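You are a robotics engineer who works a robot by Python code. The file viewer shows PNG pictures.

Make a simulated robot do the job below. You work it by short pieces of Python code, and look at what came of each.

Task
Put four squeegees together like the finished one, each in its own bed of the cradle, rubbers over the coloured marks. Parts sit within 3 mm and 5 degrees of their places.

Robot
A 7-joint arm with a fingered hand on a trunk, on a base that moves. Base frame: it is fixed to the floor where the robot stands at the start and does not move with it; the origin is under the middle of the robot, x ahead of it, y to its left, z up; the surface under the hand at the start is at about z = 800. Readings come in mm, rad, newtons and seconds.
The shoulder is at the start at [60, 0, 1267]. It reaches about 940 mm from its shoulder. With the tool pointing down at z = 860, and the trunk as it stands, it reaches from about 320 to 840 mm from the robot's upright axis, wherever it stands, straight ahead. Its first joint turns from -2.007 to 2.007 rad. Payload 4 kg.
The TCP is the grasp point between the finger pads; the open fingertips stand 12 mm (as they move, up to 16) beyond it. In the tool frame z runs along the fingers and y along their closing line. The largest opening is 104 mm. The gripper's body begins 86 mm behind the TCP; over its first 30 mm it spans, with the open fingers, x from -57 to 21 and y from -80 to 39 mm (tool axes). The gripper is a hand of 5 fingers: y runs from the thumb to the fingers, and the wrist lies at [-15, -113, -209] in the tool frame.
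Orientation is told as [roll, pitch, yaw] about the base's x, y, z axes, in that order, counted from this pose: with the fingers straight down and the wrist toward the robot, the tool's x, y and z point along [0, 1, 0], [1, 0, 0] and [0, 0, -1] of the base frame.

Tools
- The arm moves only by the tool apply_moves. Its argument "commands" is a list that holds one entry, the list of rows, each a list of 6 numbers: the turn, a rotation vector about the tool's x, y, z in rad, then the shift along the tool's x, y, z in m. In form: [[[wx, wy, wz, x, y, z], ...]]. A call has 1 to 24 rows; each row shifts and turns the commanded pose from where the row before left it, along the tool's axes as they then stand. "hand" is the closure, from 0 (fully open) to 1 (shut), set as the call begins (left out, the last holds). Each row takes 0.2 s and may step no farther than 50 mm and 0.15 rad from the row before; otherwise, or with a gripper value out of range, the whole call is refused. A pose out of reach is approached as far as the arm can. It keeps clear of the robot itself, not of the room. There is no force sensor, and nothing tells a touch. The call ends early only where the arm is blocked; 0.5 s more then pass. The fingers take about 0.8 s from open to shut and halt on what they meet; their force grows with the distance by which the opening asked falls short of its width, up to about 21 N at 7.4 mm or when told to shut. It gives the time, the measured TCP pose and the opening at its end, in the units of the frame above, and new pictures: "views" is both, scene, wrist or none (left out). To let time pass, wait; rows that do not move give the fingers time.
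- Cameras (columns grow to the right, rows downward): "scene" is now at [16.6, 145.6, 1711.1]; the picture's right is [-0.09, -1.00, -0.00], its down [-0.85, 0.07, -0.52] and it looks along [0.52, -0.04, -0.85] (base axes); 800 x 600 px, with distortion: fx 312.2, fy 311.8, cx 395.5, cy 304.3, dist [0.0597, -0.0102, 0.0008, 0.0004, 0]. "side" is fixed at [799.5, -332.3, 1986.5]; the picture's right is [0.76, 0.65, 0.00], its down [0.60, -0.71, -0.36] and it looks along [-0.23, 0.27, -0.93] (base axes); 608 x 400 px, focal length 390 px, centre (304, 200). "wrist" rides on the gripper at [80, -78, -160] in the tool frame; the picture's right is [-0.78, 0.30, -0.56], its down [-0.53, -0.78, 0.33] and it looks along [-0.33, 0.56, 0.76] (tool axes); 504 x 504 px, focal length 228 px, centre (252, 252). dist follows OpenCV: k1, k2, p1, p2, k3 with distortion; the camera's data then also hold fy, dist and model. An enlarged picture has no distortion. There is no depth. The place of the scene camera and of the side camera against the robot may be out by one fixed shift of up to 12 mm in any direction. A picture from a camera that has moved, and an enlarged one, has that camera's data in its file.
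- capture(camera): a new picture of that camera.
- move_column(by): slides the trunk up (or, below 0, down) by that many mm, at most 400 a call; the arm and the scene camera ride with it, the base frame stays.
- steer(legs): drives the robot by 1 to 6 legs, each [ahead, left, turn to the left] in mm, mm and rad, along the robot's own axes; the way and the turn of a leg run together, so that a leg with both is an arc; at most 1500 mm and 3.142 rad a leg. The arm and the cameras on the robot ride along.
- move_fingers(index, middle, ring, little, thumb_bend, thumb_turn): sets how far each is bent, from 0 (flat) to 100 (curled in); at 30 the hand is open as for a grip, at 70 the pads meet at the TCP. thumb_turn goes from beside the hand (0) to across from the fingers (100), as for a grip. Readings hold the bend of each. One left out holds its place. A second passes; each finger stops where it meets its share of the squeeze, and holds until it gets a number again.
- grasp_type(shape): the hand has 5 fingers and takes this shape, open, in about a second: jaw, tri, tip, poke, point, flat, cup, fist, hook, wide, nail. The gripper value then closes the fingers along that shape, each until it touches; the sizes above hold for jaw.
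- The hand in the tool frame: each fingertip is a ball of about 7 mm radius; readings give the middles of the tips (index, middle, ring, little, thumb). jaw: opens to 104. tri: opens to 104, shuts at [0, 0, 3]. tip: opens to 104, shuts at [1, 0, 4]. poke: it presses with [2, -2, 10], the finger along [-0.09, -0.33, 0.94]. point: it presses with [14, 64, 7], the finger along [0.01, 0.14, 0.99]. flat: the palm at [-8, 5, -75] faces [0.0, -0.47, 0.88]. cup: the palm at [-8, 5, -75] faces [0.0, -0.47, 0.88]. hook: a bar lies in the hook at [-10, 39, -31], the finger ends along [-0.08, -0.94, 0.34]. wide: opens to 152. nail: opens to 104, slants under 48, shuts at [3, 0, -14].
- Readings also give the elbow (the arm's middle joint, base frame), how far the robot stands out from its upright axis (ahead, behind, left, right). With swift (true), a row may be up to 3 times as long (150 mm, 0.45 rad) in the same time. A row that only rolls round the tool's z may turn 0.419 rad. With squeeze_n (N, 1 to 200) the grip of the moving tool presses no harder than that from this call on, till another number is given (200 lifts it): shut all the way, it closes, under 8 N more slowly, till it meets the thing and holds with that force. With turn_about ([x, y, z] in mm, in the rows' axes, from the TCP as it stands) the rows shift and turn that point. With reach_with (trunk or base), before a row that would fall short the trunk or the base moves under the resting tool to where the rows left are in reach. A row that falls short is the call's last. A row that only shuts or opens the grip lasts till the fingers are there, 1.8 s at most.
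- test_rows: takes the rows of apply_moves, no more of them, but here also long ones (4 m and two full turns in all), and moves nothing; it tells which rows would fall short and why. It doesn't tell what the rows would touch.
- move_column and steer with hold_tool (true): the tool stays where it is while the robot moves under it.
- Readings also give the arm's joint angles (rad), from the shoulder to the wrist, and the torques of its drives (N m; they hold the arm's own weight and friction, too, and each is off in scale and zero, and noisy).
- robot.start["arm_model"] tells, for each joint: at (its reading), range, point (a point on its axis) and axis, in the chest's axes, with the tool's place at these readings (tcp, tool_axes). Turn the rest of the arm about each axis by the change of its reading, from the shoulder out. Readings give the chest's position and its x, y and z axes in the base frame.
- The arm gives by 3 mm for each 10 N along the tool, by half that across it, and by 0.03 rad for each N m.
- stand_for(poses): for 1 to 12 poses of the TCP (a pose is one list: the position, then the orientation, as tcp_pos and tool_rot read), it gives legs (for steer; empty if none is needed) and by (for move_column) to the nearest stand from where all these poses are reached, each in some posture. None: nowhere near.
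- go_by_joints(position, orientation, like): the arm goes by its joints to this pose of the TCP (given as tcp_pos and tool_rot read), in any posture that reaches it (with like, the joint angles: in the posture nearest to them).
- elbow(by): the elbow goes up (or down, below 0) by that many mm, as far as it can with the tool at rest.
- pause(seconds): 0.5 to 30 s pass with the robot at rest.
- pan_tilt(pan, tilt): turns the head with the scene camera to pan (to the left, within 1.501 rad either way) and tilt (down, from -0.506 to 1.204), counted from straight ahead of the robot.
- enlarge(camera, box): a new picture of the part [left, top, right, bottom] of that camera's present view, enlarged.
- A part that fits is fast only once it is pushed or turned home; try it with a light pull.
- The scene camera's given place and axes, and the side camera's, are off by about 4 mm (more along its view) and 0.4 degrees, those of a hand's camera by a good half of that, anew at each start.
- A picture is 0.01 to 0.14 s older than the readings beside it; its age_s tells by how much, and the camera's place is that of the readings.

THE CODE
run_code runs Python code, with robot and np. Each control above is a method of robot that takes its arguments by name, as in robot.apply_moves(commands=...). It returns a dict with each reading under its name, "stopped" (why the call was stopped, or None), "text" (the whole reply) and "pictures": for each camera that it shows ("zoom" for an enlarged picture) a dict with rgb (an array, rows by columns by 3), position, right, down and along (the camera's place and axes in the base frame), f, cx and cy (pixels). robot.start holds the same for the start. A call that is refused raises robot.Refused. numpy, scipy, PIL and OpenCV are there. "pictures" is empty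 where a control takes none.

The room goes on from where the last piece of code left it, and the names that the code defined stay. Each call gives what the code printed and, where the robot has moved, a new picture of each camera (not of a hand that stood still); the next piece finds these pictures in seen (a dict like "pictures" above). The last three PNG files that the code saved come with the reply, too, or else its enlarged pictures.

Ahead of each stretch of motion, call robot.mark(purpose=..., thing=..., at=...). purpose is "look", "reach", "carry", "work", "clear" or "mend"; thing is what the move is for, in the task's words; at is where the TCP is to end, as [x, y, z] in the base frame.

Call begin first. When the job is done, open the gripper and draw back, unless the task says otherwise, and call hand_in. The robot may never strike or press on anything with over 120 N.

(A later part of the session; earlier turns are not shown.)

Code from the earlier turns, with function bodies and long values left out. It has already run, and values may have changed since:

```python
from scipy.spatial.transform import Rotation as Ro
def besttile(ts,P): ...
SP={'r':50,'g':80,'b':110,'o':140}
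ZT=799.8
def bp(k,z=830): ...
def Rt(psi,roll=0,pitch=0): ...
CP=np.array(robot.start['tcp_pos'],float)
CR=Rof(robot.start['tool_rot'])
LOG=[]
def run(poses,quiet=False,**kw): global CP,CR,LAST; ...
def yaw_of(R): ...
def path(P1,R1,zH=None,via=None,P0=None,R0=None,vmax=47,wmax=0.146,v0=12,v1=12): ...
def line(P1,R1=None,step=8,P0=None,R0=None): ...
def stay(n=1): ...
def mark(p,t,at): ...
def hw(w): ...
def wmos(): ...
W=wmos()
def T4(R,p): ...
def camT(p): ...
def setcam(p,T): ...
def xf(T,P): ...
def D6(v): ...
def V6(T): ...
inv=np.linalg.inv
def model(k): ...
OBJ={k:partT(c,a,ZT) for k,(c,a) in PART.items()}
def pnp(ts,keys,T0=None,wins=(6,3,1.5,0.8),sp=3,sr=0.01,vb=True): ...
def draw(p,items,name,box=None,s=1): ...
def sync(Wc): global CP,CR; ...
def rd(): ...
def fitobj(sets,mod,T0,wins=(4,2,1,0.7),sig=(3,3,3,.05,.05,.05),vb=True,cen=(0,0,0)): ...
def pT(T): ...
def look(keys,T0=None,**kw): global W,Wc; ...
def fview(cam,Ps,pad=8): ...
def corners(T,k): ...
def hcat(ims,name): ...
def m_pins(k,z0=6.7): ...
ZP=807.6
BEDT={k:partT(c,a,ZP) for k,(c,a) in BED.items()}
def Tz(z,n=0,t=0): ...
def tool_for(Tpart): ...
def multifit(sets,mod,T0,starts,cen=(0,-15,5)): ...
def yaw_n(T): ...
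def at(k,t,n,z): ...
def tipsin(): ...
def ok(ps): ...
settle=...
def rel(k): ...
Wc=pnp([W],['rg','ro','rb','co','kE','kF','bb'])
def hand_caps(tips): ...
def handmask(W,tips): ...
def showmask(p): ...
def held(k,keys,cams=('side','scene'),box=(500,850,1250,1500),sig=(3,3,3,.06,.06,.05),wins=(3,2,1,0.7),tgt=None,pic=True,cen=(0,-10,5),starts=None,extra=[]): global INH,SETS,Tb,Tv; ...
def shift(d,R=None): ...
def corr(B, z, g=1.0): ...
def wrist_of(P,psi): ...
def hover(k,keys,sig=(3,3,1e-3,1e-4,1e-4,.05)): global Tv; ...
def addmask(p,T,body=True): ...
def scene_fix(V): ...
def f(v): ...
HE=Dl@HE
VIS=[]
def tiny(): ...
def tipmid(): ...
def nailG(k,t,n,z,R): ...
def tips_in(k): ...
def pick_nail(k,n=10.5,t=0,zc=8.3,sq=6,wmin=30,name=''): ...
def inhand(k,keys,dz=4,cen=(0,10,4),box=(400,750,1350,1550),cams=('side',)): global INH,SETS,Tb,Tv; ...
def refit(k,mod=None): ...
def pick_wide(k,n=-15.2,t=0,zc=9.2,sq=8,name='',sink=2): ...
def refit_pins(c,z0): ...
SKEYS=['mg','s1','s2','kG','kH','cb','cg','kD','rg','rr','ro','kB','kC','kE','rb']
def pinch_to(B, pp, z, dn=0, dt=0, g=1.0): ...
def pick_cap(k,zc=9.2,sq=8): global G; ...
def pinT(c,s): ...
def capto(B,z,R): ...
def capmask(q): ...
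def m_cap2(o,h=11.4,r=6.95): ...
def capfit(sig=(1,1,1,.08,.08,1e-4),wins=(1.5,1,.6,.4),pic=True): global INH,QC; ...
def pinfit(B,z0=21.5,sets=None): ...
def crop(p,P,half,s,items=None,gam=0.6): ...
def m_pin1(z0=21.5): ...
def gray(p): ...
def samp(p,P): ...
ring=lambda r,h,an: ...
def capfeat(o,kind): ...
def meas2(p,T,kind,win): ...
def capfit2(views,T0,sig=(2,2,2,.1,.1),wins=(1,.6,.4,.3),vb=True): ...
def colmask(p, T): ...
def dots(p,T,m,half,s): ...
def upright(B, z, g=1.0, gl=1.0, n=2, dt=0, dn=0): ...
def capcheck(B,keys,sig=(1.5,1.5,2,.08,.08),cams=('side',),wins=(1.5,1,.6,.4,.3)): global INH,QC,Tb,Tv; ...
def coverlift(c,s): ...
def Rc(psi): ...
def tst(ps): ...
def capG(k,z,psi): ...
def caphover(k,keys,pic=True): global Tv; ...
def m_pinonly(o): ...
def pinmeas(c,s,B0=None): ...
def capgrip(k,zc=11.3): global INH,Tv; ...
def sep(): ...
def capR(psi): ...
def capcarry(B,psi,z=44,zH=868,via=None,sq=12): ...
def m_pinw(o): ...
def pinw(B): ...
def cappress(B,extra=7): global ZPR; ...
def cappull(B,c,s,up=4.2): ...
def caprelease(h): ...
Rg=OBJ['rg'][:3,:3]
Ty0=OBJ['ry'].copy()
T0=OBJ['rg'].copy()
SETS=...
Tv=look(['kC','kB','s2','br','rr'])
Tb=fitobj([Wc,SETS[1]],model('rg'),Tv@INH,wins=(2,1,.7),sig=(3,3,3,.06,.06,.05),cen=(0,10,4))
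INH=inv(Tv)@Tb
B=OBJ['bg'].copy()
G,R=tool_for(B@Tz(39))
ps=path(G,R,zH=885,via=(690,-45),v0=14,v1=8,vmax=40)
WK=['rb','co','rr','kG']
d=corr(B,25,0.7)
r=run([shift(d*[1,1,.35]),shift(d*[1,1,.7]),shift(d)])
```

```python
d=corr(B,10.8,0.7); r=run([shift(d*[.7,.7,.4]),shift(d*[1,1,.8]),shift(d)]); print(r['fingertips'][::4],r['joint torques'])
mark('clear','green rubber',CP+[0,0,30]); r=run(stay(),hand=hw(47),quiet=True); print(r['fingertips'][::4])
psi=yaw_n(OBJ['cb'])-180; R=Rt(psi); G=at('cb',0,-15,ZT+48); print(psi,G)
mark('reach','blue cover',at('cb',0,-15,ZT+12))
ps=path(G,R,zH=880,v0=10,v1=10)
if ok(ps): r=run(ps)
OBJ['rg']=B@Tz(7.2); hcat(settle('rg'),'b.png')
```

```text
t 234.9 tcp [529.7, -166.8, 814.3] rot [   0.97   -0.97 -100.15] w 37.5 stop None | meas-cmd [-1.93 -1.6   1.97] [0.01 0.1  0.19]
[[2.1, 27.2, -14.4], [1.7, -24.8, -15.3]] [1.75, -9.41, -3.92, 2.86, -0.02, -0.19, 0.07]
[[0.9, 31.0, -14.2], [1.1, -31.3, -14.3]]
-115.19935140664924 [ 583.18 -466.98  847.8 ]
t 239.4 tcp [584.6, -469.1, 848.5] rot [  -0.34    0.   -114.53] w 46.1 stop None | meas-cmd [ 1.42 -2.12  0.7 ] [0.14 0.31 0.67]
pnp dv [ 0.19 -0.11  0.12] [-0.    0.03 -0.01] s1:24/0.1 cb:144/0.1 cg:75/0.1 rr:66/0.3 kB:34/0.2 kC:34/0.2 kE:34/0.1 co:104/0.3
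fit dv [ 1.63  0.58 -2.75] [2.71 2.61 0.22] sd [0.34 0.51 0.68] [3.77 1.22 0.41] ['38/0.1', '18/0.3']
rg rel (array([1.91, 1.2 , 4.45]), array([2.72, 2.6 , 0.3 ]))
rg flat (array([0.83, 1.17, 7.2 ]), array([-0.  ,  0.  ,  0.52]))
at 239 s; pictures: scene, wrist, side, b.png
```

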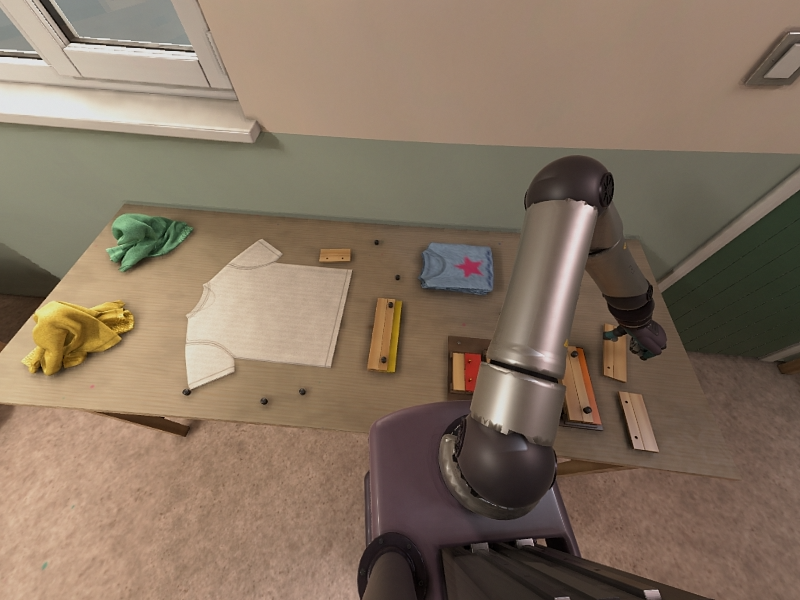

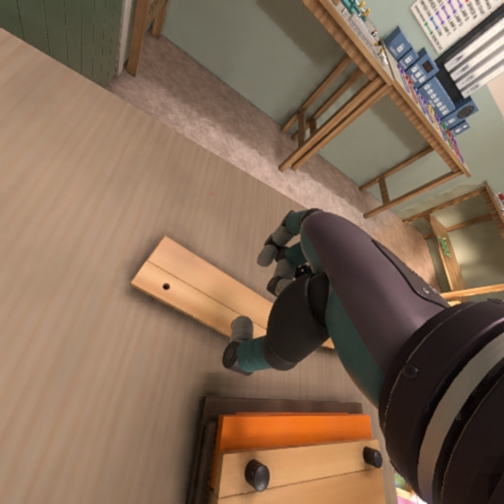

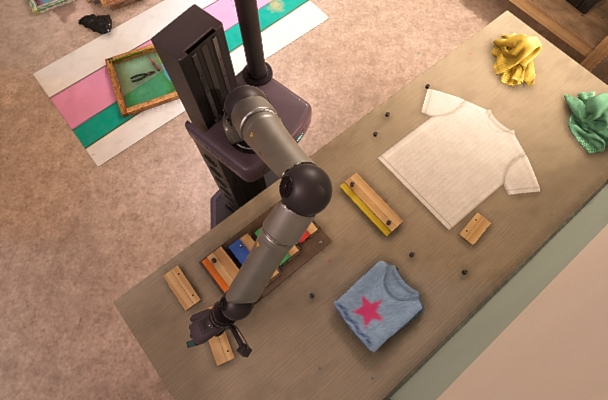

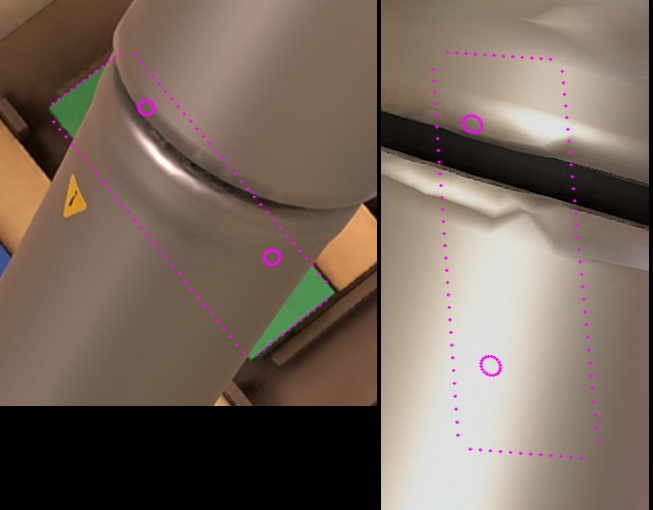

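```python
seen_=set()
for _,_,r_ in LOG:
    if r_['shape']=='tri':
        key=round(r_['gripper_width'])
        if key not in seen_: seen_.add(key); print(r_['time_s'],r_['gripper_width'],r_['fingertips'])
LAST=robot.grasp_type(shape='tri'); print(LAST['fingertips'],LAST['gripper_width'])
hover('cb',['cb','co','ro','cg'])
```

```text
5.8 65.7 [[8.1, 38.6, 3.5], [-9.5, 40.1, 4.4], [-25.6, -7.5, -54.9], [-35.4, -8.4, -61.9], [0.1, -41.4, 3.1]]
7.9 49.6 [[10.0, 30.3, 3.9], [-8.4, 29.9, 3.7], [-25.6, -7.5, -54.9], [-35.4, -8.4, -61.9], [0.0, -34.3, 2.1]]
11.5 40.0 [[9.4, 25.0, 3.5], [-8.0, 28.0, 3.4], [-24.8, -4.5, -65.1], [-36.9, -5.2, -70.9], [0.2, -30.3, 3.2]]
15.8 68.8 [[8.5, 39.0, 3.9], [-8.0, 38.6, 4.1], [-25.2, -7.7, -55.9], [-35.3, -8.1, -61.2], [-0.2, -44.0, 2.5]]
19.6 67.2 [[8.5, 39.0, 3.9], [-8.0, 38.6, 4.1], [-25.2, -7.7, -55.9], [-35.3, -8.1, -61.2], [0.0, -41.1, 2.6]]
23.8 64.8 [[9.2, 40.5, 4.5], [-8.6, 38.6, 4.0], [-25.2, -7.7, -55.9], [-36.0, -8.4, -63.5], [0.1, -39.0, 2.8]]
24.7 51.9 [[9.8, 33.0, 4.6], [-9.4, 33.8, 4.0], [-25.2, -7.4, -55.4], [-35.7, -8.4, -62.0], [0.0, -34.2, 3.0]]
25.9 44.2 [[9.2, 29.4, 4.0], [-7.8, 31.2, 4.0], [-24.5, -5.7, -63.1], [-35.6, -5.8, -69.7], [0.8, -28.1, 3.0]]
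27.7 60.0 [[8.8, 36.8, 3.5], [-8.1, 36.9, 3.6], [-25.5, -6.8, -55.7], [-35.2, -8.1, -61.8], [-0.2, -38.2, 3.0]]
28.8 48.7 [[9.4, 30.5, 3.9], [-8.9, 30.5, 4.1], [-25.5, -6.8, -55.7], [-35.1, -8.1, -63.5], [-0.3, -34.2, 2.9]]
30.2 42.2 [[8.5, 26.0, 4.8], [-9.9, 28.9, 4.0], [-24.4, -6.1, -64.9], [-37.5, -6.5, -70.6], [0.0, -30.0, 2.9]]
37.1 61.9 [[8.7, 38.0, 3.6], [-7.9, 38.1, 4.7], [-25.2, -7.2, -57.0], [-36.9, -9.5, -62.7], [0.0, -39.3, 2.6]]
69.6 64.5 [[8.3, 39.3, 3.5], [-8.6, 39.1, 3.8], [-25.2, -6.6, -55.6], [-35.7, -8.2, -61.2], [-0.3, -38.4, 2.9]]
81.7 41.1 [[8.1, 26.0, 3.7], [-7.6, 28.2, 3.6], [-25.6, -3.5, -66.0], [-37.2, -5.9, -71.1], [0.5, -29.7, 2.5]]
85.6 37.0 [[6.7, 19.7, 2.8], [-9.2, 30.3, 5.4], [-25.6, -3.5, -66.0], [-37.2, -5.9, -71.1], [0.4, -28.5, 3.6]]
87.3 63.0 [[8.3, 37.5, 3.4], [-8.8, 39.2, 4.4], [-24.2, -7.1, -55.8], [-36.8, -8.3, -62.7], [0.3, -39.1, 2.9]]
94.2 52.7 [[8.5, 28.4, 4.2], [-8.1, 33.2, 4.6], [-24.0, -7.1, -54.5], [-36.7, -7.5, -62.0], [0.2, -37.4, 3.3]]
97.5 0.0 [[7.9, 4.0, 2.9], [-9.0, 2.5, 4.4], [-24.6, -7.3, -60.8], [-35.7, -7.9, -66.7], [0.3, -3.7, 2.6]]
[[7.6, 56.0, 4.6], [-9.3, 52.1, 4.9], [-24.8, -7.6, -54.9], [-36.1, -9.4, -62.2], [1.7, -57.8, 1.9]] 94.5
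pnp dv [-9.65 12.05  1.64] [ 2.38  2.37 -0.37] cb:71/0.5 co:31/0.9 ro:83/0.2
tool vis [ 583.21 -467.5   844.69] yaw -114.10 tilt [-2.17  2.82] vis-read [-0.98  2.66 -4.43] [-2.15  2.47  0.83]
fit dv [ 0.04 -1.31 -0.  ] [-0.    0.    1.35] sd [0.1  0.14 0.  ] [0.01 0.01 0.17] ['109/0.2']
MOVED?
tips in cb [[7.4, -70.7, 43.1], [-9.4, -66.8, 43.1], [2.1, 43.1, 39.8]] dyaw -0.26
at 241 s; pictures: scene, wrist, side, a.png
```

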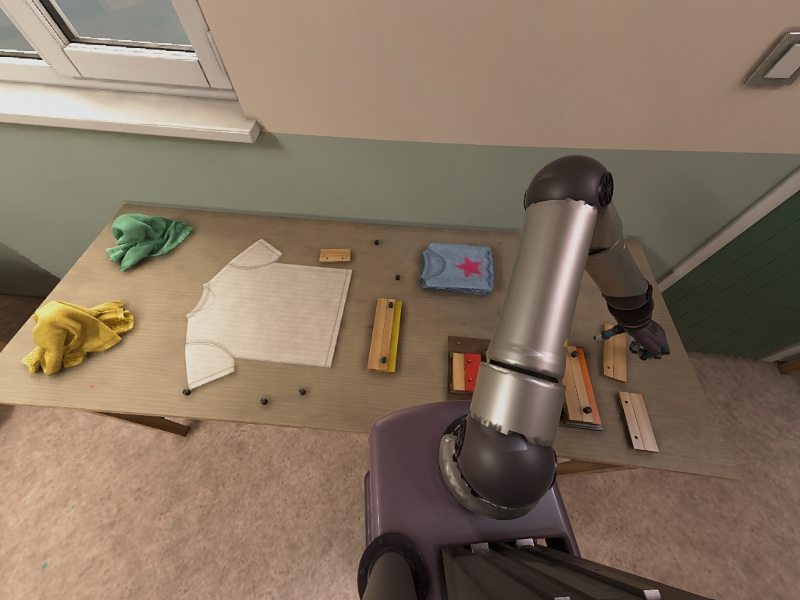

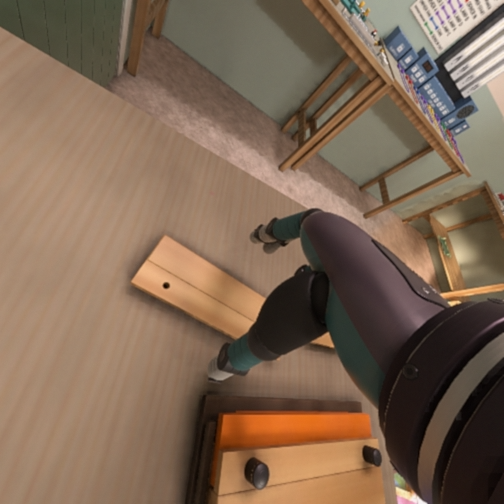

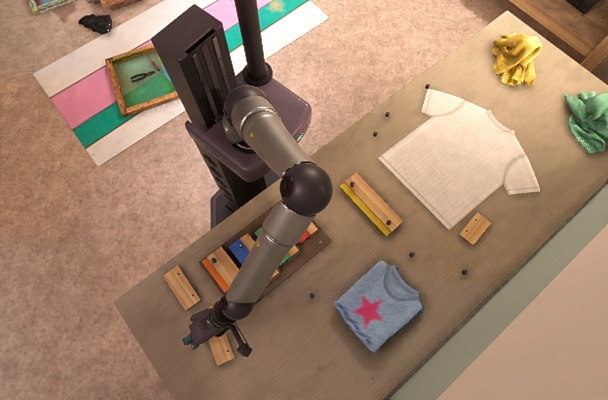

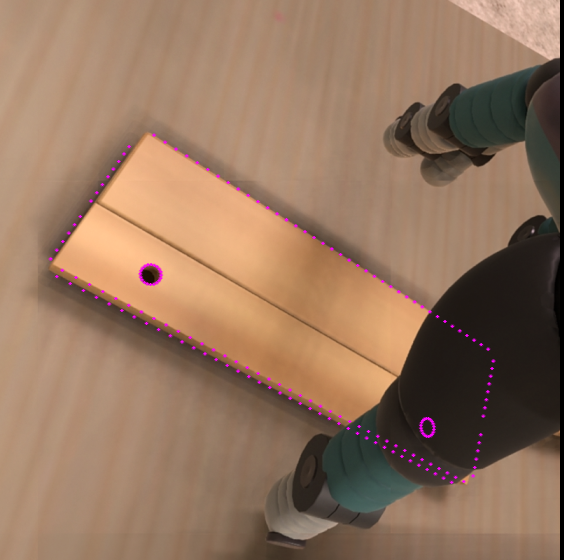

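```python
OBJ['cb']=T4(Ro.from_euler('z',-25.2,degrees=True).as_matrix(),[589.57,-453.41,ZT])
def seated(k,c,s,z=21.4):
    T0=T4(np.eye(3),xf(OBJ['c'+c],[s*SP[c]/2,0,0])); T0[2,3]=ZP+z; P=[T0[:3,3]+[0,0,6]]
    sets=[[addmask(p,rd()) for p in V] for V in (fview('side',P),scene_fix(fview('scene',P)))]
    OBJ[k]=fitobj(sets,m_cap2,T0,wins=(1.5,1,.7),sig=(1,1,1e-3,1e-4,1e-4,1e-4))
settle('co'); seated('kD','o',-1); seated('kH','o',1)
hover('cb',['cb','co','kD','kH'])
```

```text
pnp dv [ 0.24 -0.12  0.12] [-0.    0.02 -0.01] s1:24/0.1 cb:140/0.1 cg:75/0.1 rr:64/0.3 kB:34/0.2 kC:34/0.2 kE:34/0.1 co:104/0.3
fit dv [-0.52  0.25  0.13] [0.59 0.11 0.21] sd [0.27 0.26 0.36] [1.48 0.4  0.2 ] ['78/0.1', '117/0.1']
co rel (array([-0.41, -0.62, 11.13]), array([0.59, 0.11, 0.19]))
co flat (array([-0.47, -0.61, 11.  ]), array([-0.  ,  0.  ,  0.14]))
pnp dv [ 0.48 -0.33  0.04] [-0.01  0.01 -0.01] s1:24/0.2 cb:140/0.1 cg:75/0.2 rr:67/0.2 kB:34/0.2 kC:34/0.2 kE:34/0.1 co:108/0.2
fit dv [ 0.07 -0.49  0.  ] [0. 0. 0.] sd [0.14 0.17 0.  ] [0.01 0.01 0.01] ['37/0.1']
pnp dv [ 0.48 -0.32  0.04] [-0.01  0.01 -0.01] s1:24/0.2 cb:140/0.1 cg:75/0.2 rr:67/0.2 kB:34/0.2 kC:34/0.2 kE:34/0.1 co:109/0.2
fit dv [-0.2  -0.39  0.  ] [-0.  0. -0.] sd [0.13 0.16 0.  ] [0.01 0.01 0.01] ['44/0.8', '46/0.3']
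pnp dv [-0.36  4.67  0.35] [ 0.26  0.13 -0.04] cb:119/0.1 co:94/1.0 kD:34/0.3 kH:34/0.7
tool vis [ 583.21 -466.8   847.53] yaw -114.84 tilt [-0.21  0.52] vis-read [-0.99  3.35 -1.6 ] [-0.21  0.15  0.14]
fit dv [-0.    0.01 -0.  ] [ 0.    0.   -0.03] sd [0.1  0.11 0.  ] [0.01 0.01 0.14] ['119/0.1']
tips in cb [[8.2, -71.2, 43.5], [-8.7, -67.4, 43.3], [1.6, 42.6, 45.4]] dyaw 0.36
at 241 s; pictures: a.png
```

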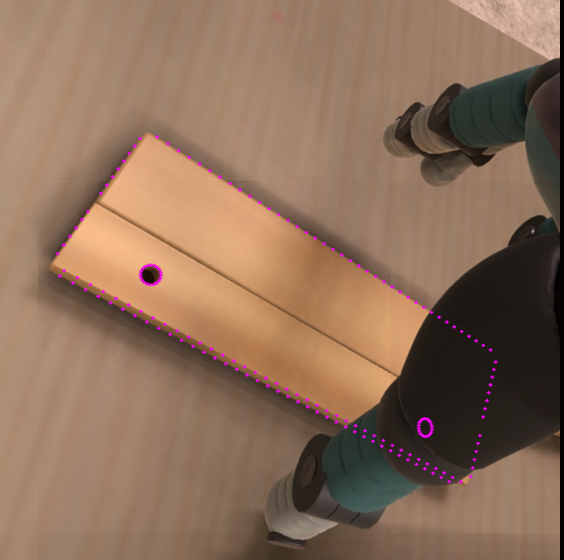

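```python
PT=np.array([0.36,0.2,3.7])
def tri_down(k,zc=8.2,n=-15,w=64,psi=None):
    global Tv
    R=Rt(psi if psi is not None else yaw_n(OBJ[k])+180*round((yaw_of(CR)-yaw_n(OBJ[k]))/180),0,np.radians(-0.7))
    G=at(k,0,n,ZT+zc)-R@PT; h=CP[2]-G[2]
    zs=[z for z in (h-9,h*0.5,9,3.5,0) if z<h-3 ]; zs=sorted(set(zs),reverse=True)
    r=run([(G+[0,0,z],R) for z in zs],hand=hw(w)); print(r['fingertips'],r['joint torques'])
tri_down('cb'); hover('cb',['cb','co','kD','kH'])
```

```text
t 242.5 tcp [585.8, -467.8, 812.9] rot [   0.23   -0.29 -115.22] w 63.5 stop None | meas-cmd [ 2.84 -1.19  1.2 ] [ 0.28 -0.38 -0.02]
[[9.1, 39.2, 4.4], [-8.9, 38.6, 4.2], [-24.8, -7.6, -54.9], [-36.1, -9.4, -62.2], [-0.1, -40.0, 2.7]] [1.99, -13.68, -7.3, -1.82, -0.34, -0.27, 0.09]
pnp dv [0.78 4.63 0.2 ] [0.33 0.11 0.18] cb:105/0.1 co:75/0.1 kD:22/2.8
tool vis [ 584.16 -466.16  812.41] yaw -115.50 tilt [-0.76  0.02] vis-read [-1.62  3.19 -0.92] [-0.38  0.06  0.01]
fit dv [0.01 0.05 0.  ] [-0.    0.   -0.06] sd [0.09 0.13 0.  ] [0.01 0.01 0.16] ['105/0.0']
tips in cb [[9.8, -53.5, 8.7], [-8.2, -52.8, 8.8], [1.0, 25.7, 9.4]] dyaw -0.30
at 243 s; pictures: scene, wrist, side, a.png
```

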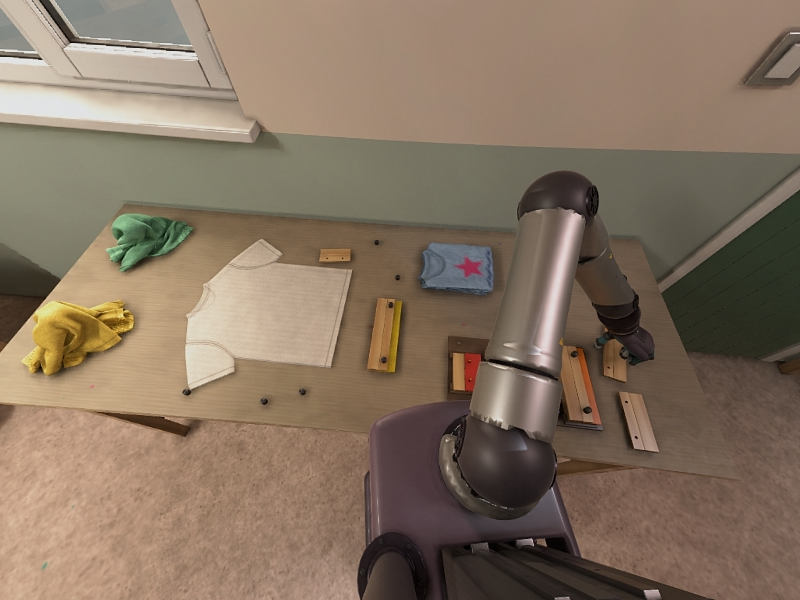

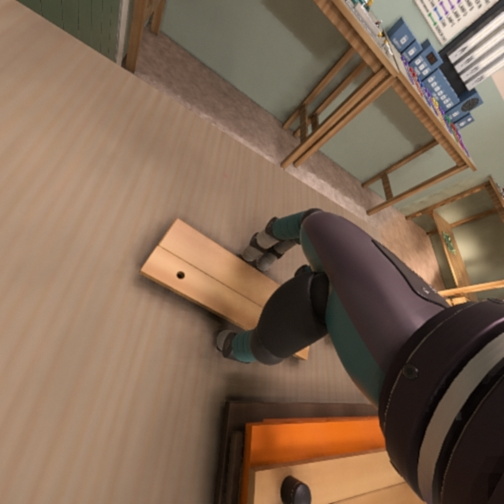

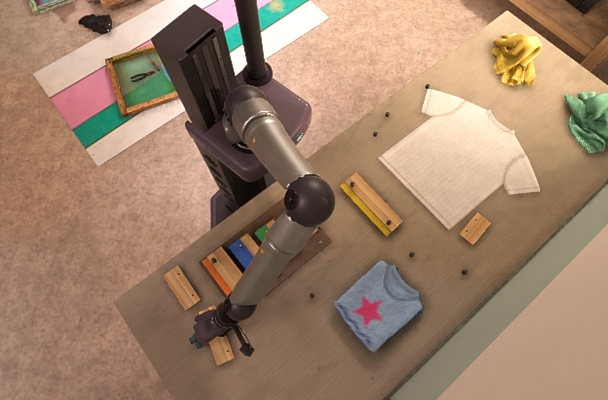

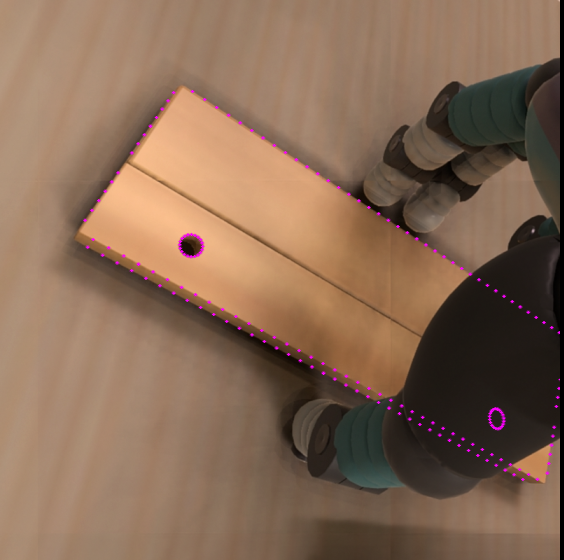

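```python
def tri_close(k,name,keys,sink=0.7,sq=9):
    global Tv,Tb,INH,SETS
    G=CP-[0,0,sink]; r=run([(G,CR)]*3,hand=1,squeeze_n=sq,quiet=True); print(r['fingertips'])
    mark('carry',name,bp(k[1],825)); G0=CP.copy()
    r=run([(G+[0,0,z],CR) for z in (5,12,21,31)]); print(r['fingertips'])
    Tv=look(keys); sync(Wc); T0=OBJ[k].copy(); T0[:3,3]+=Tv[:3,3]-G0
    SETS=[Wc,[addmask(p,Tv) for p in fview('side',corners(T0,k))],[addmask(p,Tv) for p in scene_fix(fview('scene',corners(T0,k)))]]
    Tb=multifit(SETS,model(k),T0,[(0,n,0,rx,ry,0) for n in (-1.5,1.5) for rx in (-.05,.05) for ry in (-.04,0,.04)],cen=(0,-15,7)); INH=inv(Tv)@Tb; print(pT(inv(T0)@Tb)); tipsin()
    hcat([draw(Wc[0],[(Tb,model(k))],None,box=(450,750,1350,1550),s=0.7)]+[draw(besttile(V,Tb[:3,3])[0],[(Tb,model(k))],None,s=1.2) for V in SETS[1:]],'a.png')
SKEYS[:]=[k for k in SKEYS if k!='cb']
tri_close('cb','blue cover',['co','kD','kH'])
```

```text
[[9.1, 29.0, 4.7], [-8.4, 29.1, 4.4], [-25.2, -7.3, -62.2], [-35.9, -7.5, -67.5], [0.3, -32.4, 2.4]]
t 245.5 tcp [583.5, -467.5, 845.1] rot [   0.23   -0.29 -115.22] w 45.5 stop None | meas-cmd [-0.66 -1.34  2.39] [ 0.4  -0.1   0.28]
[[9.1, 29.0, 4.7], [-8.9, 29.7, 4.4], [-25.3, -4.4, -65.7], [-37.0, -5.0, -70.5], [0.3, -32.4, 2.4]]
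pnp dv [-2.11  3.58  6.93] [-0.94  0.25 -1.39] co:106/0.2 kD:34/1.4 kH:21/0.5
tool vis [ 581.69 -465.    834.95] yaw -115.09 tilt [1.05 0.55] vis-read [-4.1   3.94 -7.36] [1.48 0.67 0.45]
pnp dv [ 0.92 -0.58  0.07] [-0.03 -0.02 -0.01] s1:24/0.1 cg:75/0.1 rr:68/0.2 kB:34/0.2 kC:34/0.2 kE:34/0.1 co:112/0.1
[40, 36, 35, 35, 34, 34, 34, 32, 31, 22, 22, 20]
(array([0.69, 2.8 , 0.11]), array([ 4.09,  6.27, -2.34]))
tips in part [[10.4, -44.9, 11.0], [-7.5, -46.4, 9.7], [-1.3, 16.1, 8.6]]
at 245 s; pictures: scene, wrist, side, a.png
```

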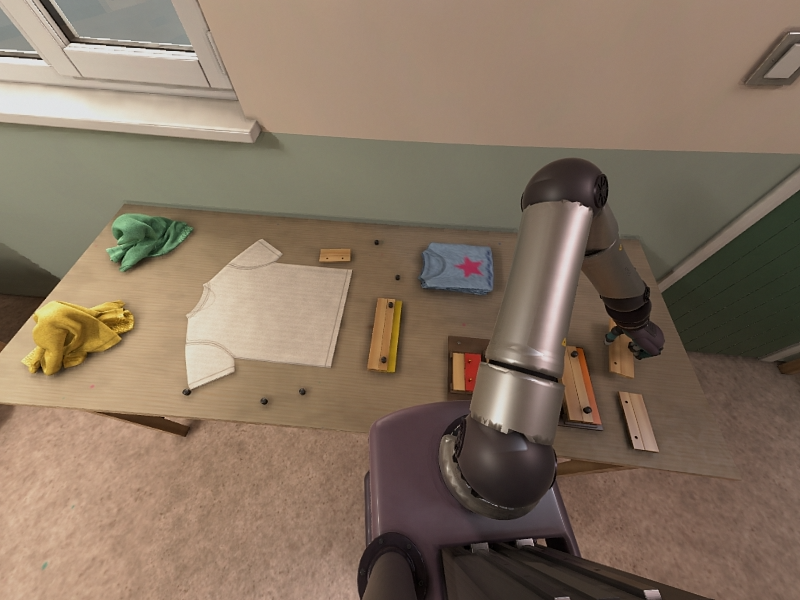

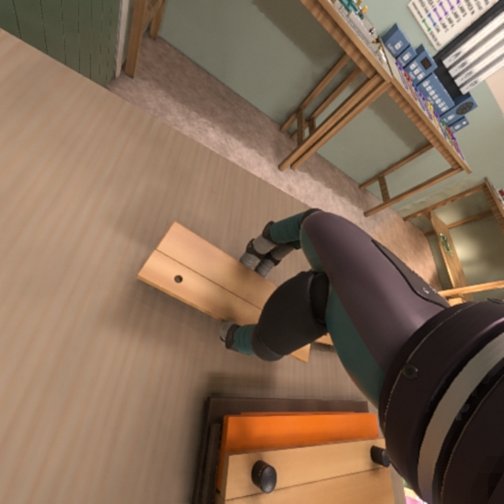

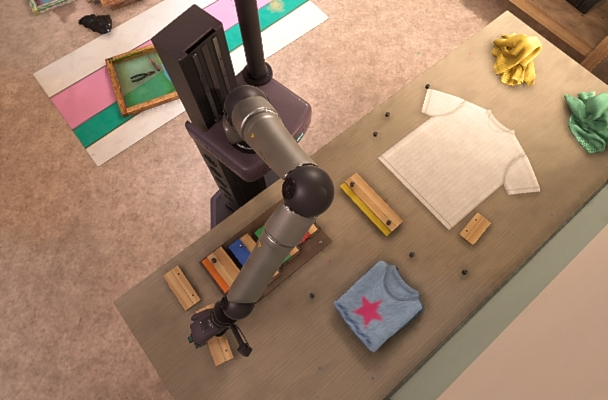

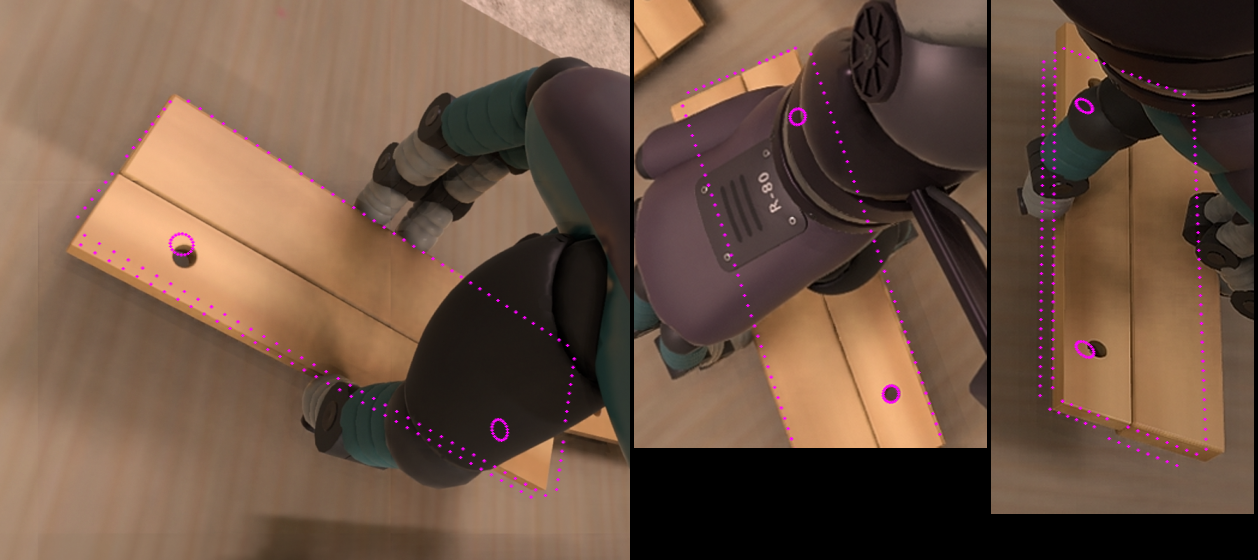

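```python
def look(keys,wins=(3.5,2,1.2,0.8),sp=1.5,sr=0.003):
    global W,Wc
    W=wmos(); W['mask']=handmask(W,LAST['fingertips']); Tr=camT(W)@inv(HE); ps=yaw_of(Tr[:3,:3]); f=np.clip((ps+105)/185,0,1)
    dv=(1-f)*np.array([1.3,3.6,-0.6,.2,-.06,-.07])+f*np.array([2.8,-.5,1.4,0,-.07,-.15]); dv[3:]=np.radians(dv[3:])
    Wc=pnp([W],keys,T0=camT(W)@D6(dv),wins=wins,sp=sp,sr=sr); T=camT(Wc[0])@inv(HE)
    VIS.append((Tr,T)); print('tool vis',T[:3,3],'yaw %.2f'%yaw_of(T[:3,:3]),'vis-read',T[:3,3]-Tr[:3,3],np.degrees(V6(T@inv(Tr))[3:]))
    return T
k='cb'; Tv=look(['kD','kH','co']); sync(Wc); T0=OBJ[k].copy(); T0[2,3]+=31
SETS=[Wc,[addmask(p,Tv) for p in fview('side',corners(T0,k))],[addmask(p,Tv) for p in scene_fix(fview('scene',corners(T0,k)))]]
Tb=multifit(SETS,model(k),T0,[(0,n,0,rx,ry,0) for n in (-1.5,1.5) for rx in (-.05,.05) for ry in (-.04,0,.04)],cen=(0,-15,7)); INH=inv(Tv)@Tb; print(pT(inv(T0)@Tb)); tipsin()
hcat([draw(Wc[0],[(Tb,model(k))],None,box=(450,750,1350,1550),s=0.7)]+[draw(besttile(V,Tb[:3,3])[0],[(Tb,model(k))],None,s=1.2) for V in SETS[1:]],'a.png')
```

```text
pnp dv [-0.74 -0.01  2.06] [-0.01  0.52 -0.01] kD:34/0.5 kH:21/2.2 co:100/0.3
tool vis [ 582.72 -466.65  841.27] yaw -115.52 vis-read [-3.07  2.3  -1.04] [-0.18  0.47  0.01]
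pnp dv [ 0.9  -0.57  0.08] [-0.03 -0.02 -0.01] s1:24/0.1 cg:75/0.1 rr:67/0.2 kB:34/0.2 kC:34/0.2 kE:34/0.1 co:111/0.1
[73, 73, 73, 73, 73, 73, 73, 73, 54, 40, 36, 32]
(array([-1.71,  1.92, -1.2 ]), array([ 0.43,  2.89, -0.16]))
tips in part [[10.2, -46.2, 8.2], [-7.8, -46.9, 7.6], [1.5, 15.2, 8.8]]
at 245 s; pictures: a.png
```

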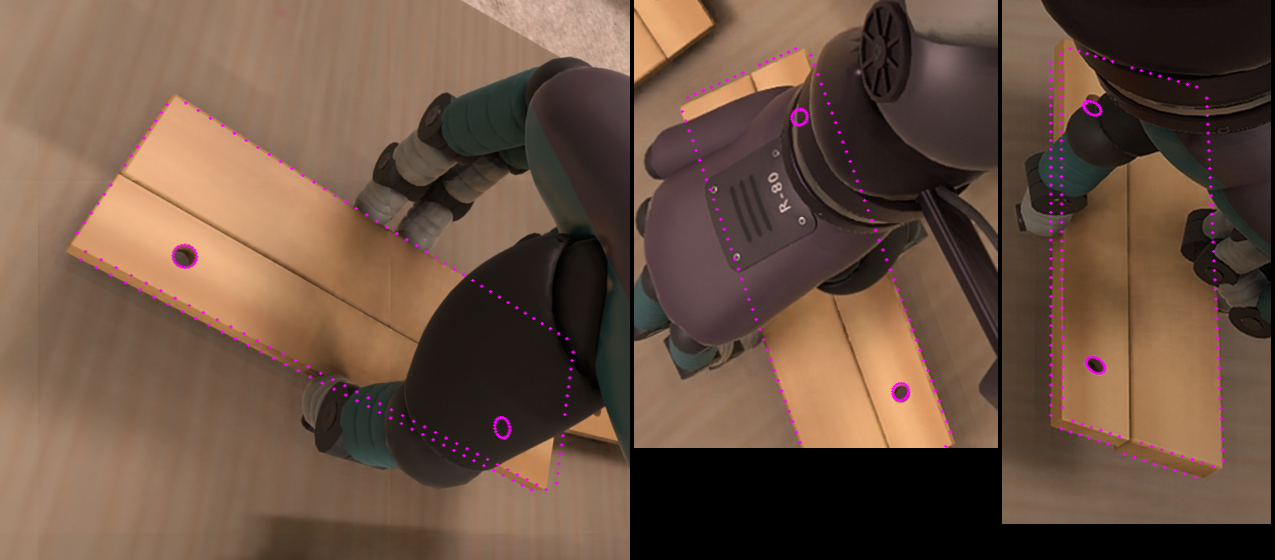

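```python
refit_pins('b',14.2); B=OBJ['bb'].copy()
Tb=multifit(SETS[1:],model(k),Tb,[(0,0,0,0,0,0),(0,0,1.5,0,-.02,0)],cen=(0,-15,7)); print(pT(inv(T0)@Tb))
Tb=fitobj([[setcam(Wc[0],HE)]],model(k),INH,wins=(1.5,1,.7),sig=(1,1,1,.03,.03,.03),cen=(0,-15,7)); INH=Tb; tipsin()
G,R=tool_for(B@Tz(37)); print(G,yaw_of(R))
ps=path(G,R,zH=888,via=(615,-345),v0=14,v1=8,vmax=40)
if ok(ps):
    r=run(ps); print(r['fingertips'])
    WK=['rr','rg','co','kD','kH','s2','s1']; held('cb',WK,tgt=B,cen=(0,-15,7),extra=[(B,m_pins('b',14.2))],box=(400,700,1350,1550)); tipsin()
```

```text
pnp dv [ 0.93 -0.59  0.08] [-0.03 -0.02 -0.01] s1:24/0.1 cg:75/0.1 rr:68/0.2 kB:34/0.2 kC:34/0.2 kE:34/0.1 co:112/0.1
fit dv [ 0.08 -0.31  0.  ] [-0.   -0.    0.21] sd [0.38 1.07 0.  ] [0.01 0.01 1.04] ['38/0.2']
bb (array([ 0.01,  0.26, -0.  ]), array([-0. ,  0. ,  0.2]))
[72, 72]
(array([-0.35,  1.81, -0.41]), array([0.38, 0.64, 0.54]))
fit dv [-0.28  0.42  0.51] [ 0.    1.   -0.59] sd [0.17 0.72 1.58] [0.91 1.08 0.47] ['85/0.3']
tips in part [[10.8, -46.5, 7.9], [-7.2, -47.4, 7.0], [1.4, 14.8, 8.4]]
[ 521.82 -226.71  855.94] 80.25194324625878
t 251.7 tcp [518.9, -227.4, 856.6] rot [ 3.72 -1.26 80.39] w 45.6 stop None | meas-cmd [-2.92 -0.69  0.66] [ 0.11 -0.15  0.13]
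[[9.1, 29.0, 4.7], [-8.1, 30.0, 4.4], [-25.3, -4.4, -65.7], [-37.0, -5.0, -70.5], [1.5, -32.8, 2.4]]
pnp dv [-1.01  1.02  0.9 ] [ 0.04 -0.    0.19] rr:79/0.2 rg:38/1.8 co:126/0.2 kD:33/1.2 kH:33/2.0 s2:24/0.2
tool vis [ 519.92 -226.42  857.87] yaw 80.20 vis-read [ 2.31  1.11 -1.13] [0.02 0.09 0.02]
pnp dv [ 1.11 -0.59  0.04] [-0.04 -0.02 -0.  ] s1:24/0.2 kG:34/0.1 cg:45/0.1 rr:104/0.1 kB:34/0.1 kC:34/0.2 kE:34/0.2
fit dv [ 0.84 -1.23 -1.73] [-0.97 -3.6   0.83] sd [0.1  0.2  0.49] [0.54 0.41 0.16] ['87/0.0', '51/0.1', '8/0.0']
rel. to target (array([ 2.97, -1.36, 36.89]), array([-1.24, -3.39,  0.82]))
holes rel pins [[2.66, -0.51, 43.63], [2.86, -2.07, 37.13]]
tips in part [[9.6, -45.5, 8.5], [-7.6, -46.4, 8.7], [2.5, 16.4, 10.6]]
at 252 s; pictures: scene, wrist, side, a.png
```

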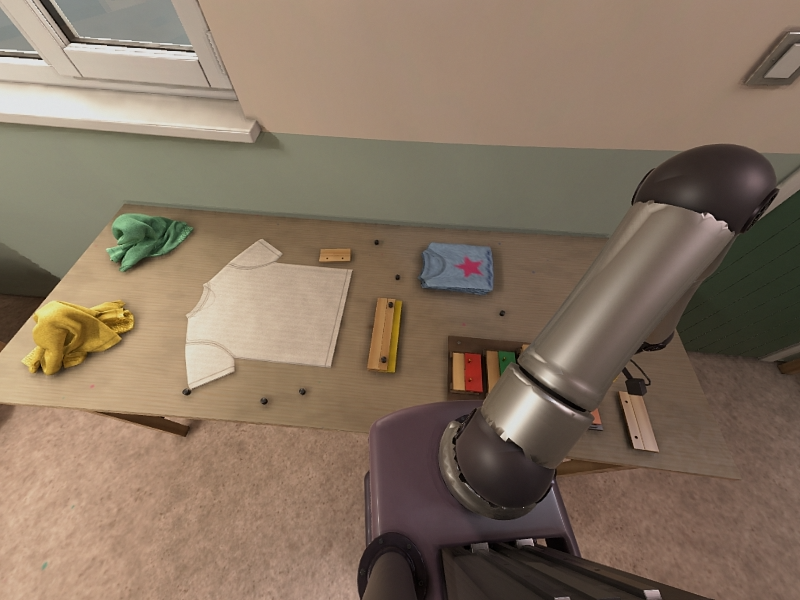

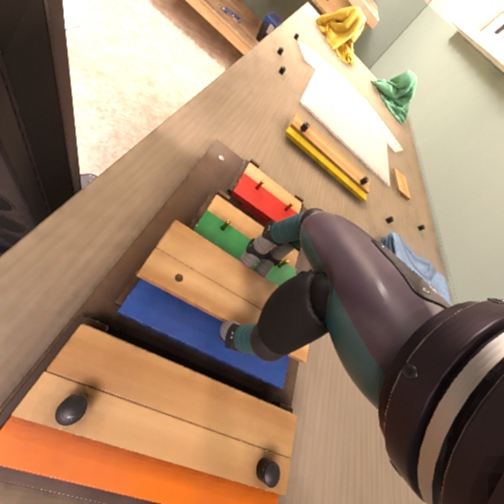

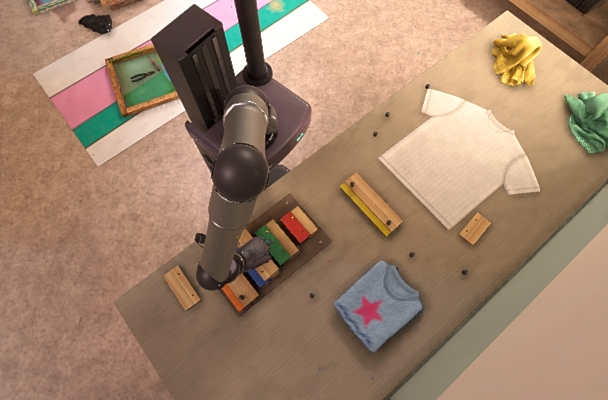

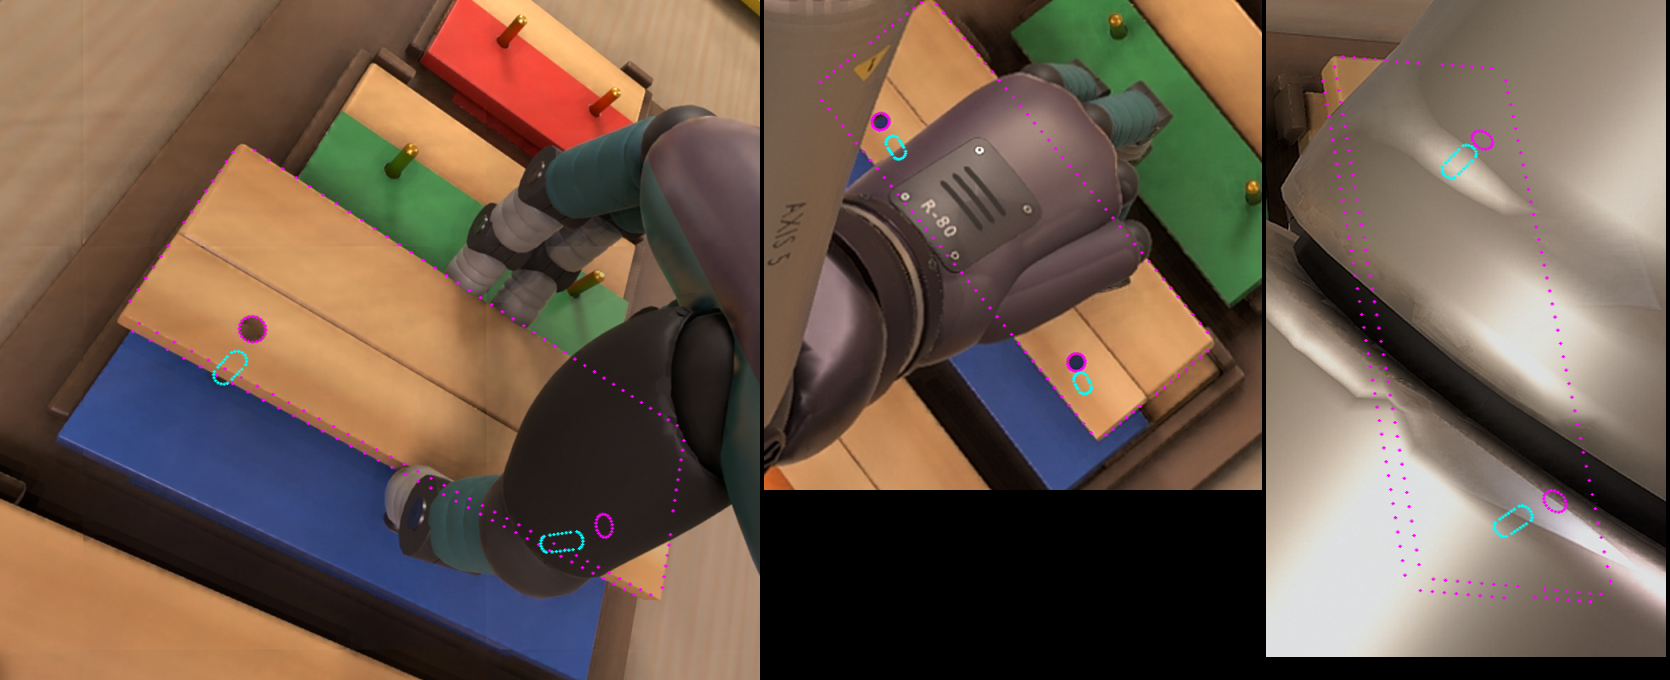

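```python
Tk=Tv.copy()
def wrefit(k,mod=None,cams=('side',),sig=(1,1,1e-3,1e-4,1e-4,.01)):
    P=corners(OBJ[k],k) if k[0]!='k' else [OBJ[k][:3,3]]
    T=fitobj([Wc]+[[addmask(p,Tv) for p in fview(c,P)] for c in cams],mod or model(k),OBJ[k],wins=(1.5,1,.7),sig=sig); OBJ[k]=T
WK=['rr','co','s2','ry','kB','kC','kE']; Tv=look(WK)
for k_ in ('rg','kD','kH','rb'): wrefit(k_)
WK+=['rg','kD','kH']
for k_ in ('rg','rb'): print(k_,pT(inv(BEDT[k_[1]])@OBJ[k_]))
B=BEDT['b']@T4(np.eye(3),[0.1,0.35,0]); print(pT(inv(BEDT['b'])@B))
held('cb',WK,tgt=B,cen=(0,-15,7),cams=('side',),pic=False)
Tg=B@Tz(29.3); e=(inv(B)@Tb)[:3,3]; Tg=B@T4(np.eye(3),[e[0]*.15,e[1]*.15,29.3]); G,R=tool_for(Tg)
ps=line(G,R,step=4.5); ps=[(P+[0,0,(2.5 if i<len(ps)-1 else 0)],R_) for i,(P,R_) in enumerate(ps)]; r=run(ps)
held('cb',WK,tgt=B,cen=(0,-15,7),cams=('side',),extra=[(B,m_pins('b',14.2))],box=(400,700,1350,1550))
```

```text
pnp dv [-0.67  0.96  0.92] [ 0.04 -0.08  0.22] rr:80/0.2 co:127/0.1 s2:24/0.2 ry:144/0.2 kB:34/0.4 kC:34/0.5 kE:34/0.5
tool vis [ 519.97 -226.35  857.92] yaw 80.20 vis-read [ 2.35  1.17 -1.09] [0.   0.16 0.03]
fit dv [-0.33 -0.61 -0.  ] [ 0.    0.   -0.66] sd [0.12 0.09 0.  ] [0.01 0.01 0.13] ['40/0.2', '91/0.1']
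fit dv [0.1  0.38 0.  ] [-0.    0.    0.01] sd [0.12 0.08 0.  ] [0.01 0.01 1.15] ['33/0.4', '32/0.9']
fit dv [-0.12  0.29  0.  ] [ 0.   -0.    0.01] sd [0.06 0.06 0.  ] [0.01 0.01 1.14] ['34/0.3']
fit dv [0.08 0.01 0.  ] [0.   0.   0.03] sd [0.09 0.15 0.  ] [0.01 0.01 0.15] ['38/0.1', '25/0.0']
rg (array([0.51, 0.56, 7.2 ]), array([-0.  ,  0.  , -0.15]))
rb (array([0.62, 0.18, 7.2 ]), array([-0.  ,  0.  , -0.05]))
(array([0.1 , 0.35, 0.  ]), array([0., 0., 0.]))
pnp dv [-0.65  0.99  0.93] [ 0.05 -0.08  0.22] rr:80/0.2 co:126/0.1 s2:24/0.2 ry:143/0.2 kB:34/0.4 kC:34/0.5 kE:34/0.6 rg:40/0.2 kD:33/0.3 kH:33/0.3
tool vis [ 519.97 -226.36  857.9 ] yaw 80.20 vis-read [ 2.36  1.17 -1.11] [0.01 0.17 0.03]
fit dv [0.   0.04 0.1 ] [ 0.05  0.05 -0.01] sd [0.11 0.19 0.52] [0.55 0.49 0.16] ['87/0.0', '51/0.1']
rel. to target (array([ 2.85, -1.46, 37.03]), array([-1.16, -3.42,  1.  ]))
holes rel pins [[2.53, -0.43, 43.81], [2.75, -2.35, 37.24]]
t 252.8 tcp [522.3, -229.5, 849.6] rot [ 0.29 -0.46 79.35] w 45.6 stop None | meas-cmd [ 0.63 -1.84 -0.25] [ 0.25 -0.06  0.08]
pnp dv [-0.47 -1.04  1.67] [ 0.07 -0.03  0.15] rr:87/0.2 co:127/0.1 s2:24/0.2 ry:192/0.4 kB:33/0.3 kC:34/0.4 kE:34/0.3 rg:41/0.3 kD:33/0.4 kH:33/0.4
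tool vis [ 523.47 -228.14  849.52] yaw 79.16 vis-read [ 2.27  3.33 -0.65] [0.02 0.1  0.07]
fit dv [-0.01 -0.02 -0.02] [-0.01 -0.03 -0.01] sd [0.11 0.18 0.44] [0.51 0.44 0.15] ['88/0.0', '67/0.1']
rel. to target (array([-1.41, -0.13, 28.9 ]), array([-0.2 ,  0.08, -0.12]))
holes rel pins [[-1.41, -0.23, 32.32], [-1.41, 0.01, 32.48]]
at 253 s; pictures: scene, wrist, side, a.png
```

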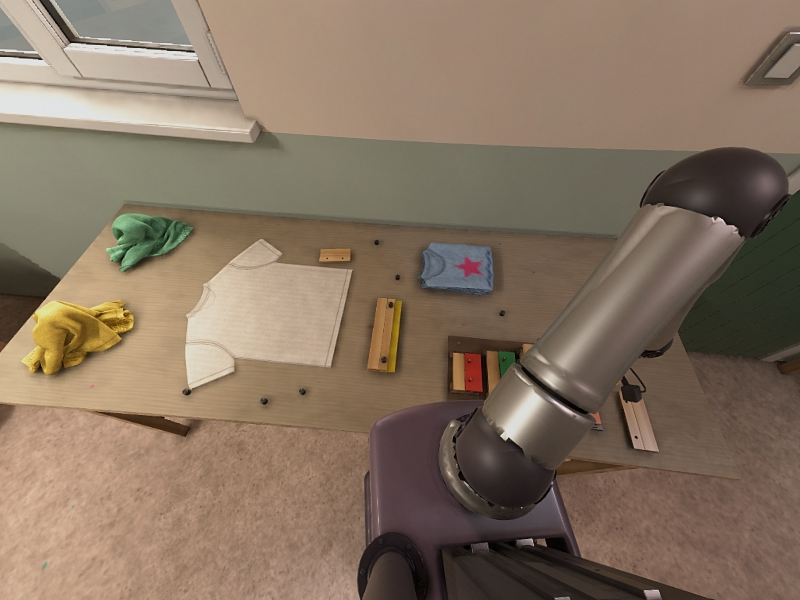

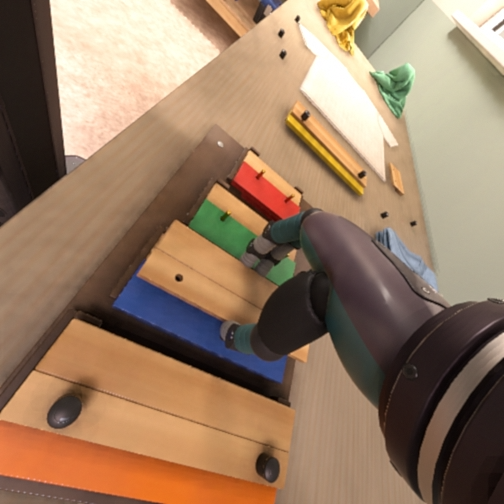

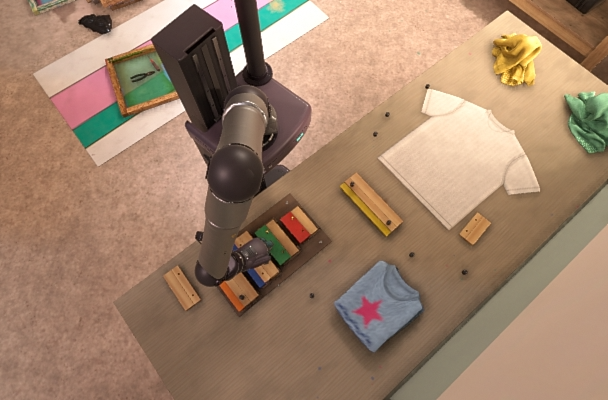

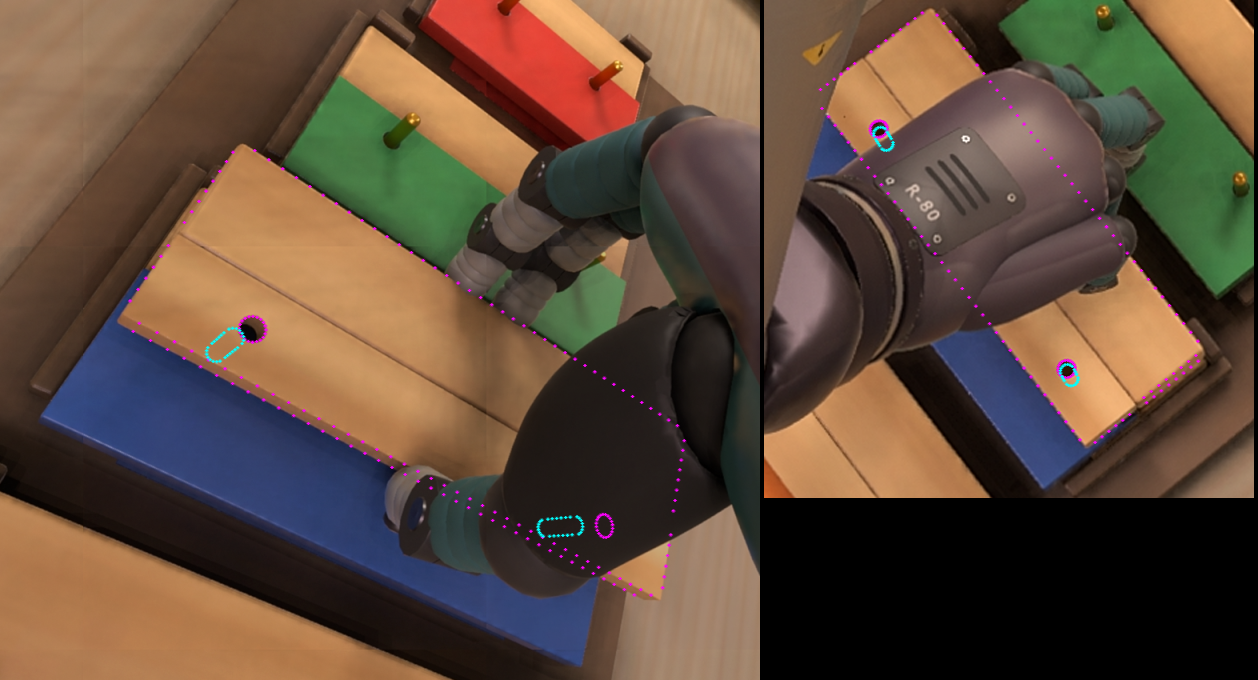

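```python
d=corr(B,22,0.7); r=run([shift(d*[1,1,.12]),shift(d*[1,1,.5]),shift(d)])
held('cb',WK,tgt=B,cen=(0,-15,7),cams=('side',),extra=[(B,m_pins('b',14.2))],box=(400,700,1350,1550),starts=[(0,0,0,0,0,0),(0,0,3,0,0,0)]); tipsin()
```

```text
t 253.9 tcp [521.9, -228.4, 842.3] rot [ 0.17 -0.23 79.3 ] w 45.8 stop None | meas-cmd [-0.58 -0.35 -0.32] [-0.16  0.01  0.14]
pnp dv [-1.24 -0.43  0.81] [0.04 0.02 0.05] rr:86/0.2 co:124/0.1 s2:24/0.2 ry:193/0.5 kB:33/0.4 kC:34/0.4 kE:34/0.3 rg:78/0.3 kD:33/0.4 kH:34/0.4
tool vis [ 522.78 -228.18  843.4 ] yaw 79.18 vis-read [ 1.74  2.2  -0.52] [-0.03 -0.    0.12]
[76, 76]
fit dv [-0.01 -0.01 -0.02] [-0.02  0.02 -0.01] sd [0.13 0.18 0.44] [0.5  0.46 0.16] ['88/0.0', '69/0.0']
rel. to target (array([-0.48, -0.04, 22.93]), array([ 0.11, -0.41, -0.19]))
holes rel pins [[-0.51, -0.23, 26.82], [-0.51, 0.14, 26.04]]
tips in part [[9.1, -46.3, 9.2], [-7.5, -45.6, 9.6], [2.1, 16.2, 9.6]]
at 254 s; pictures: scene, wrist, side, a.png
```

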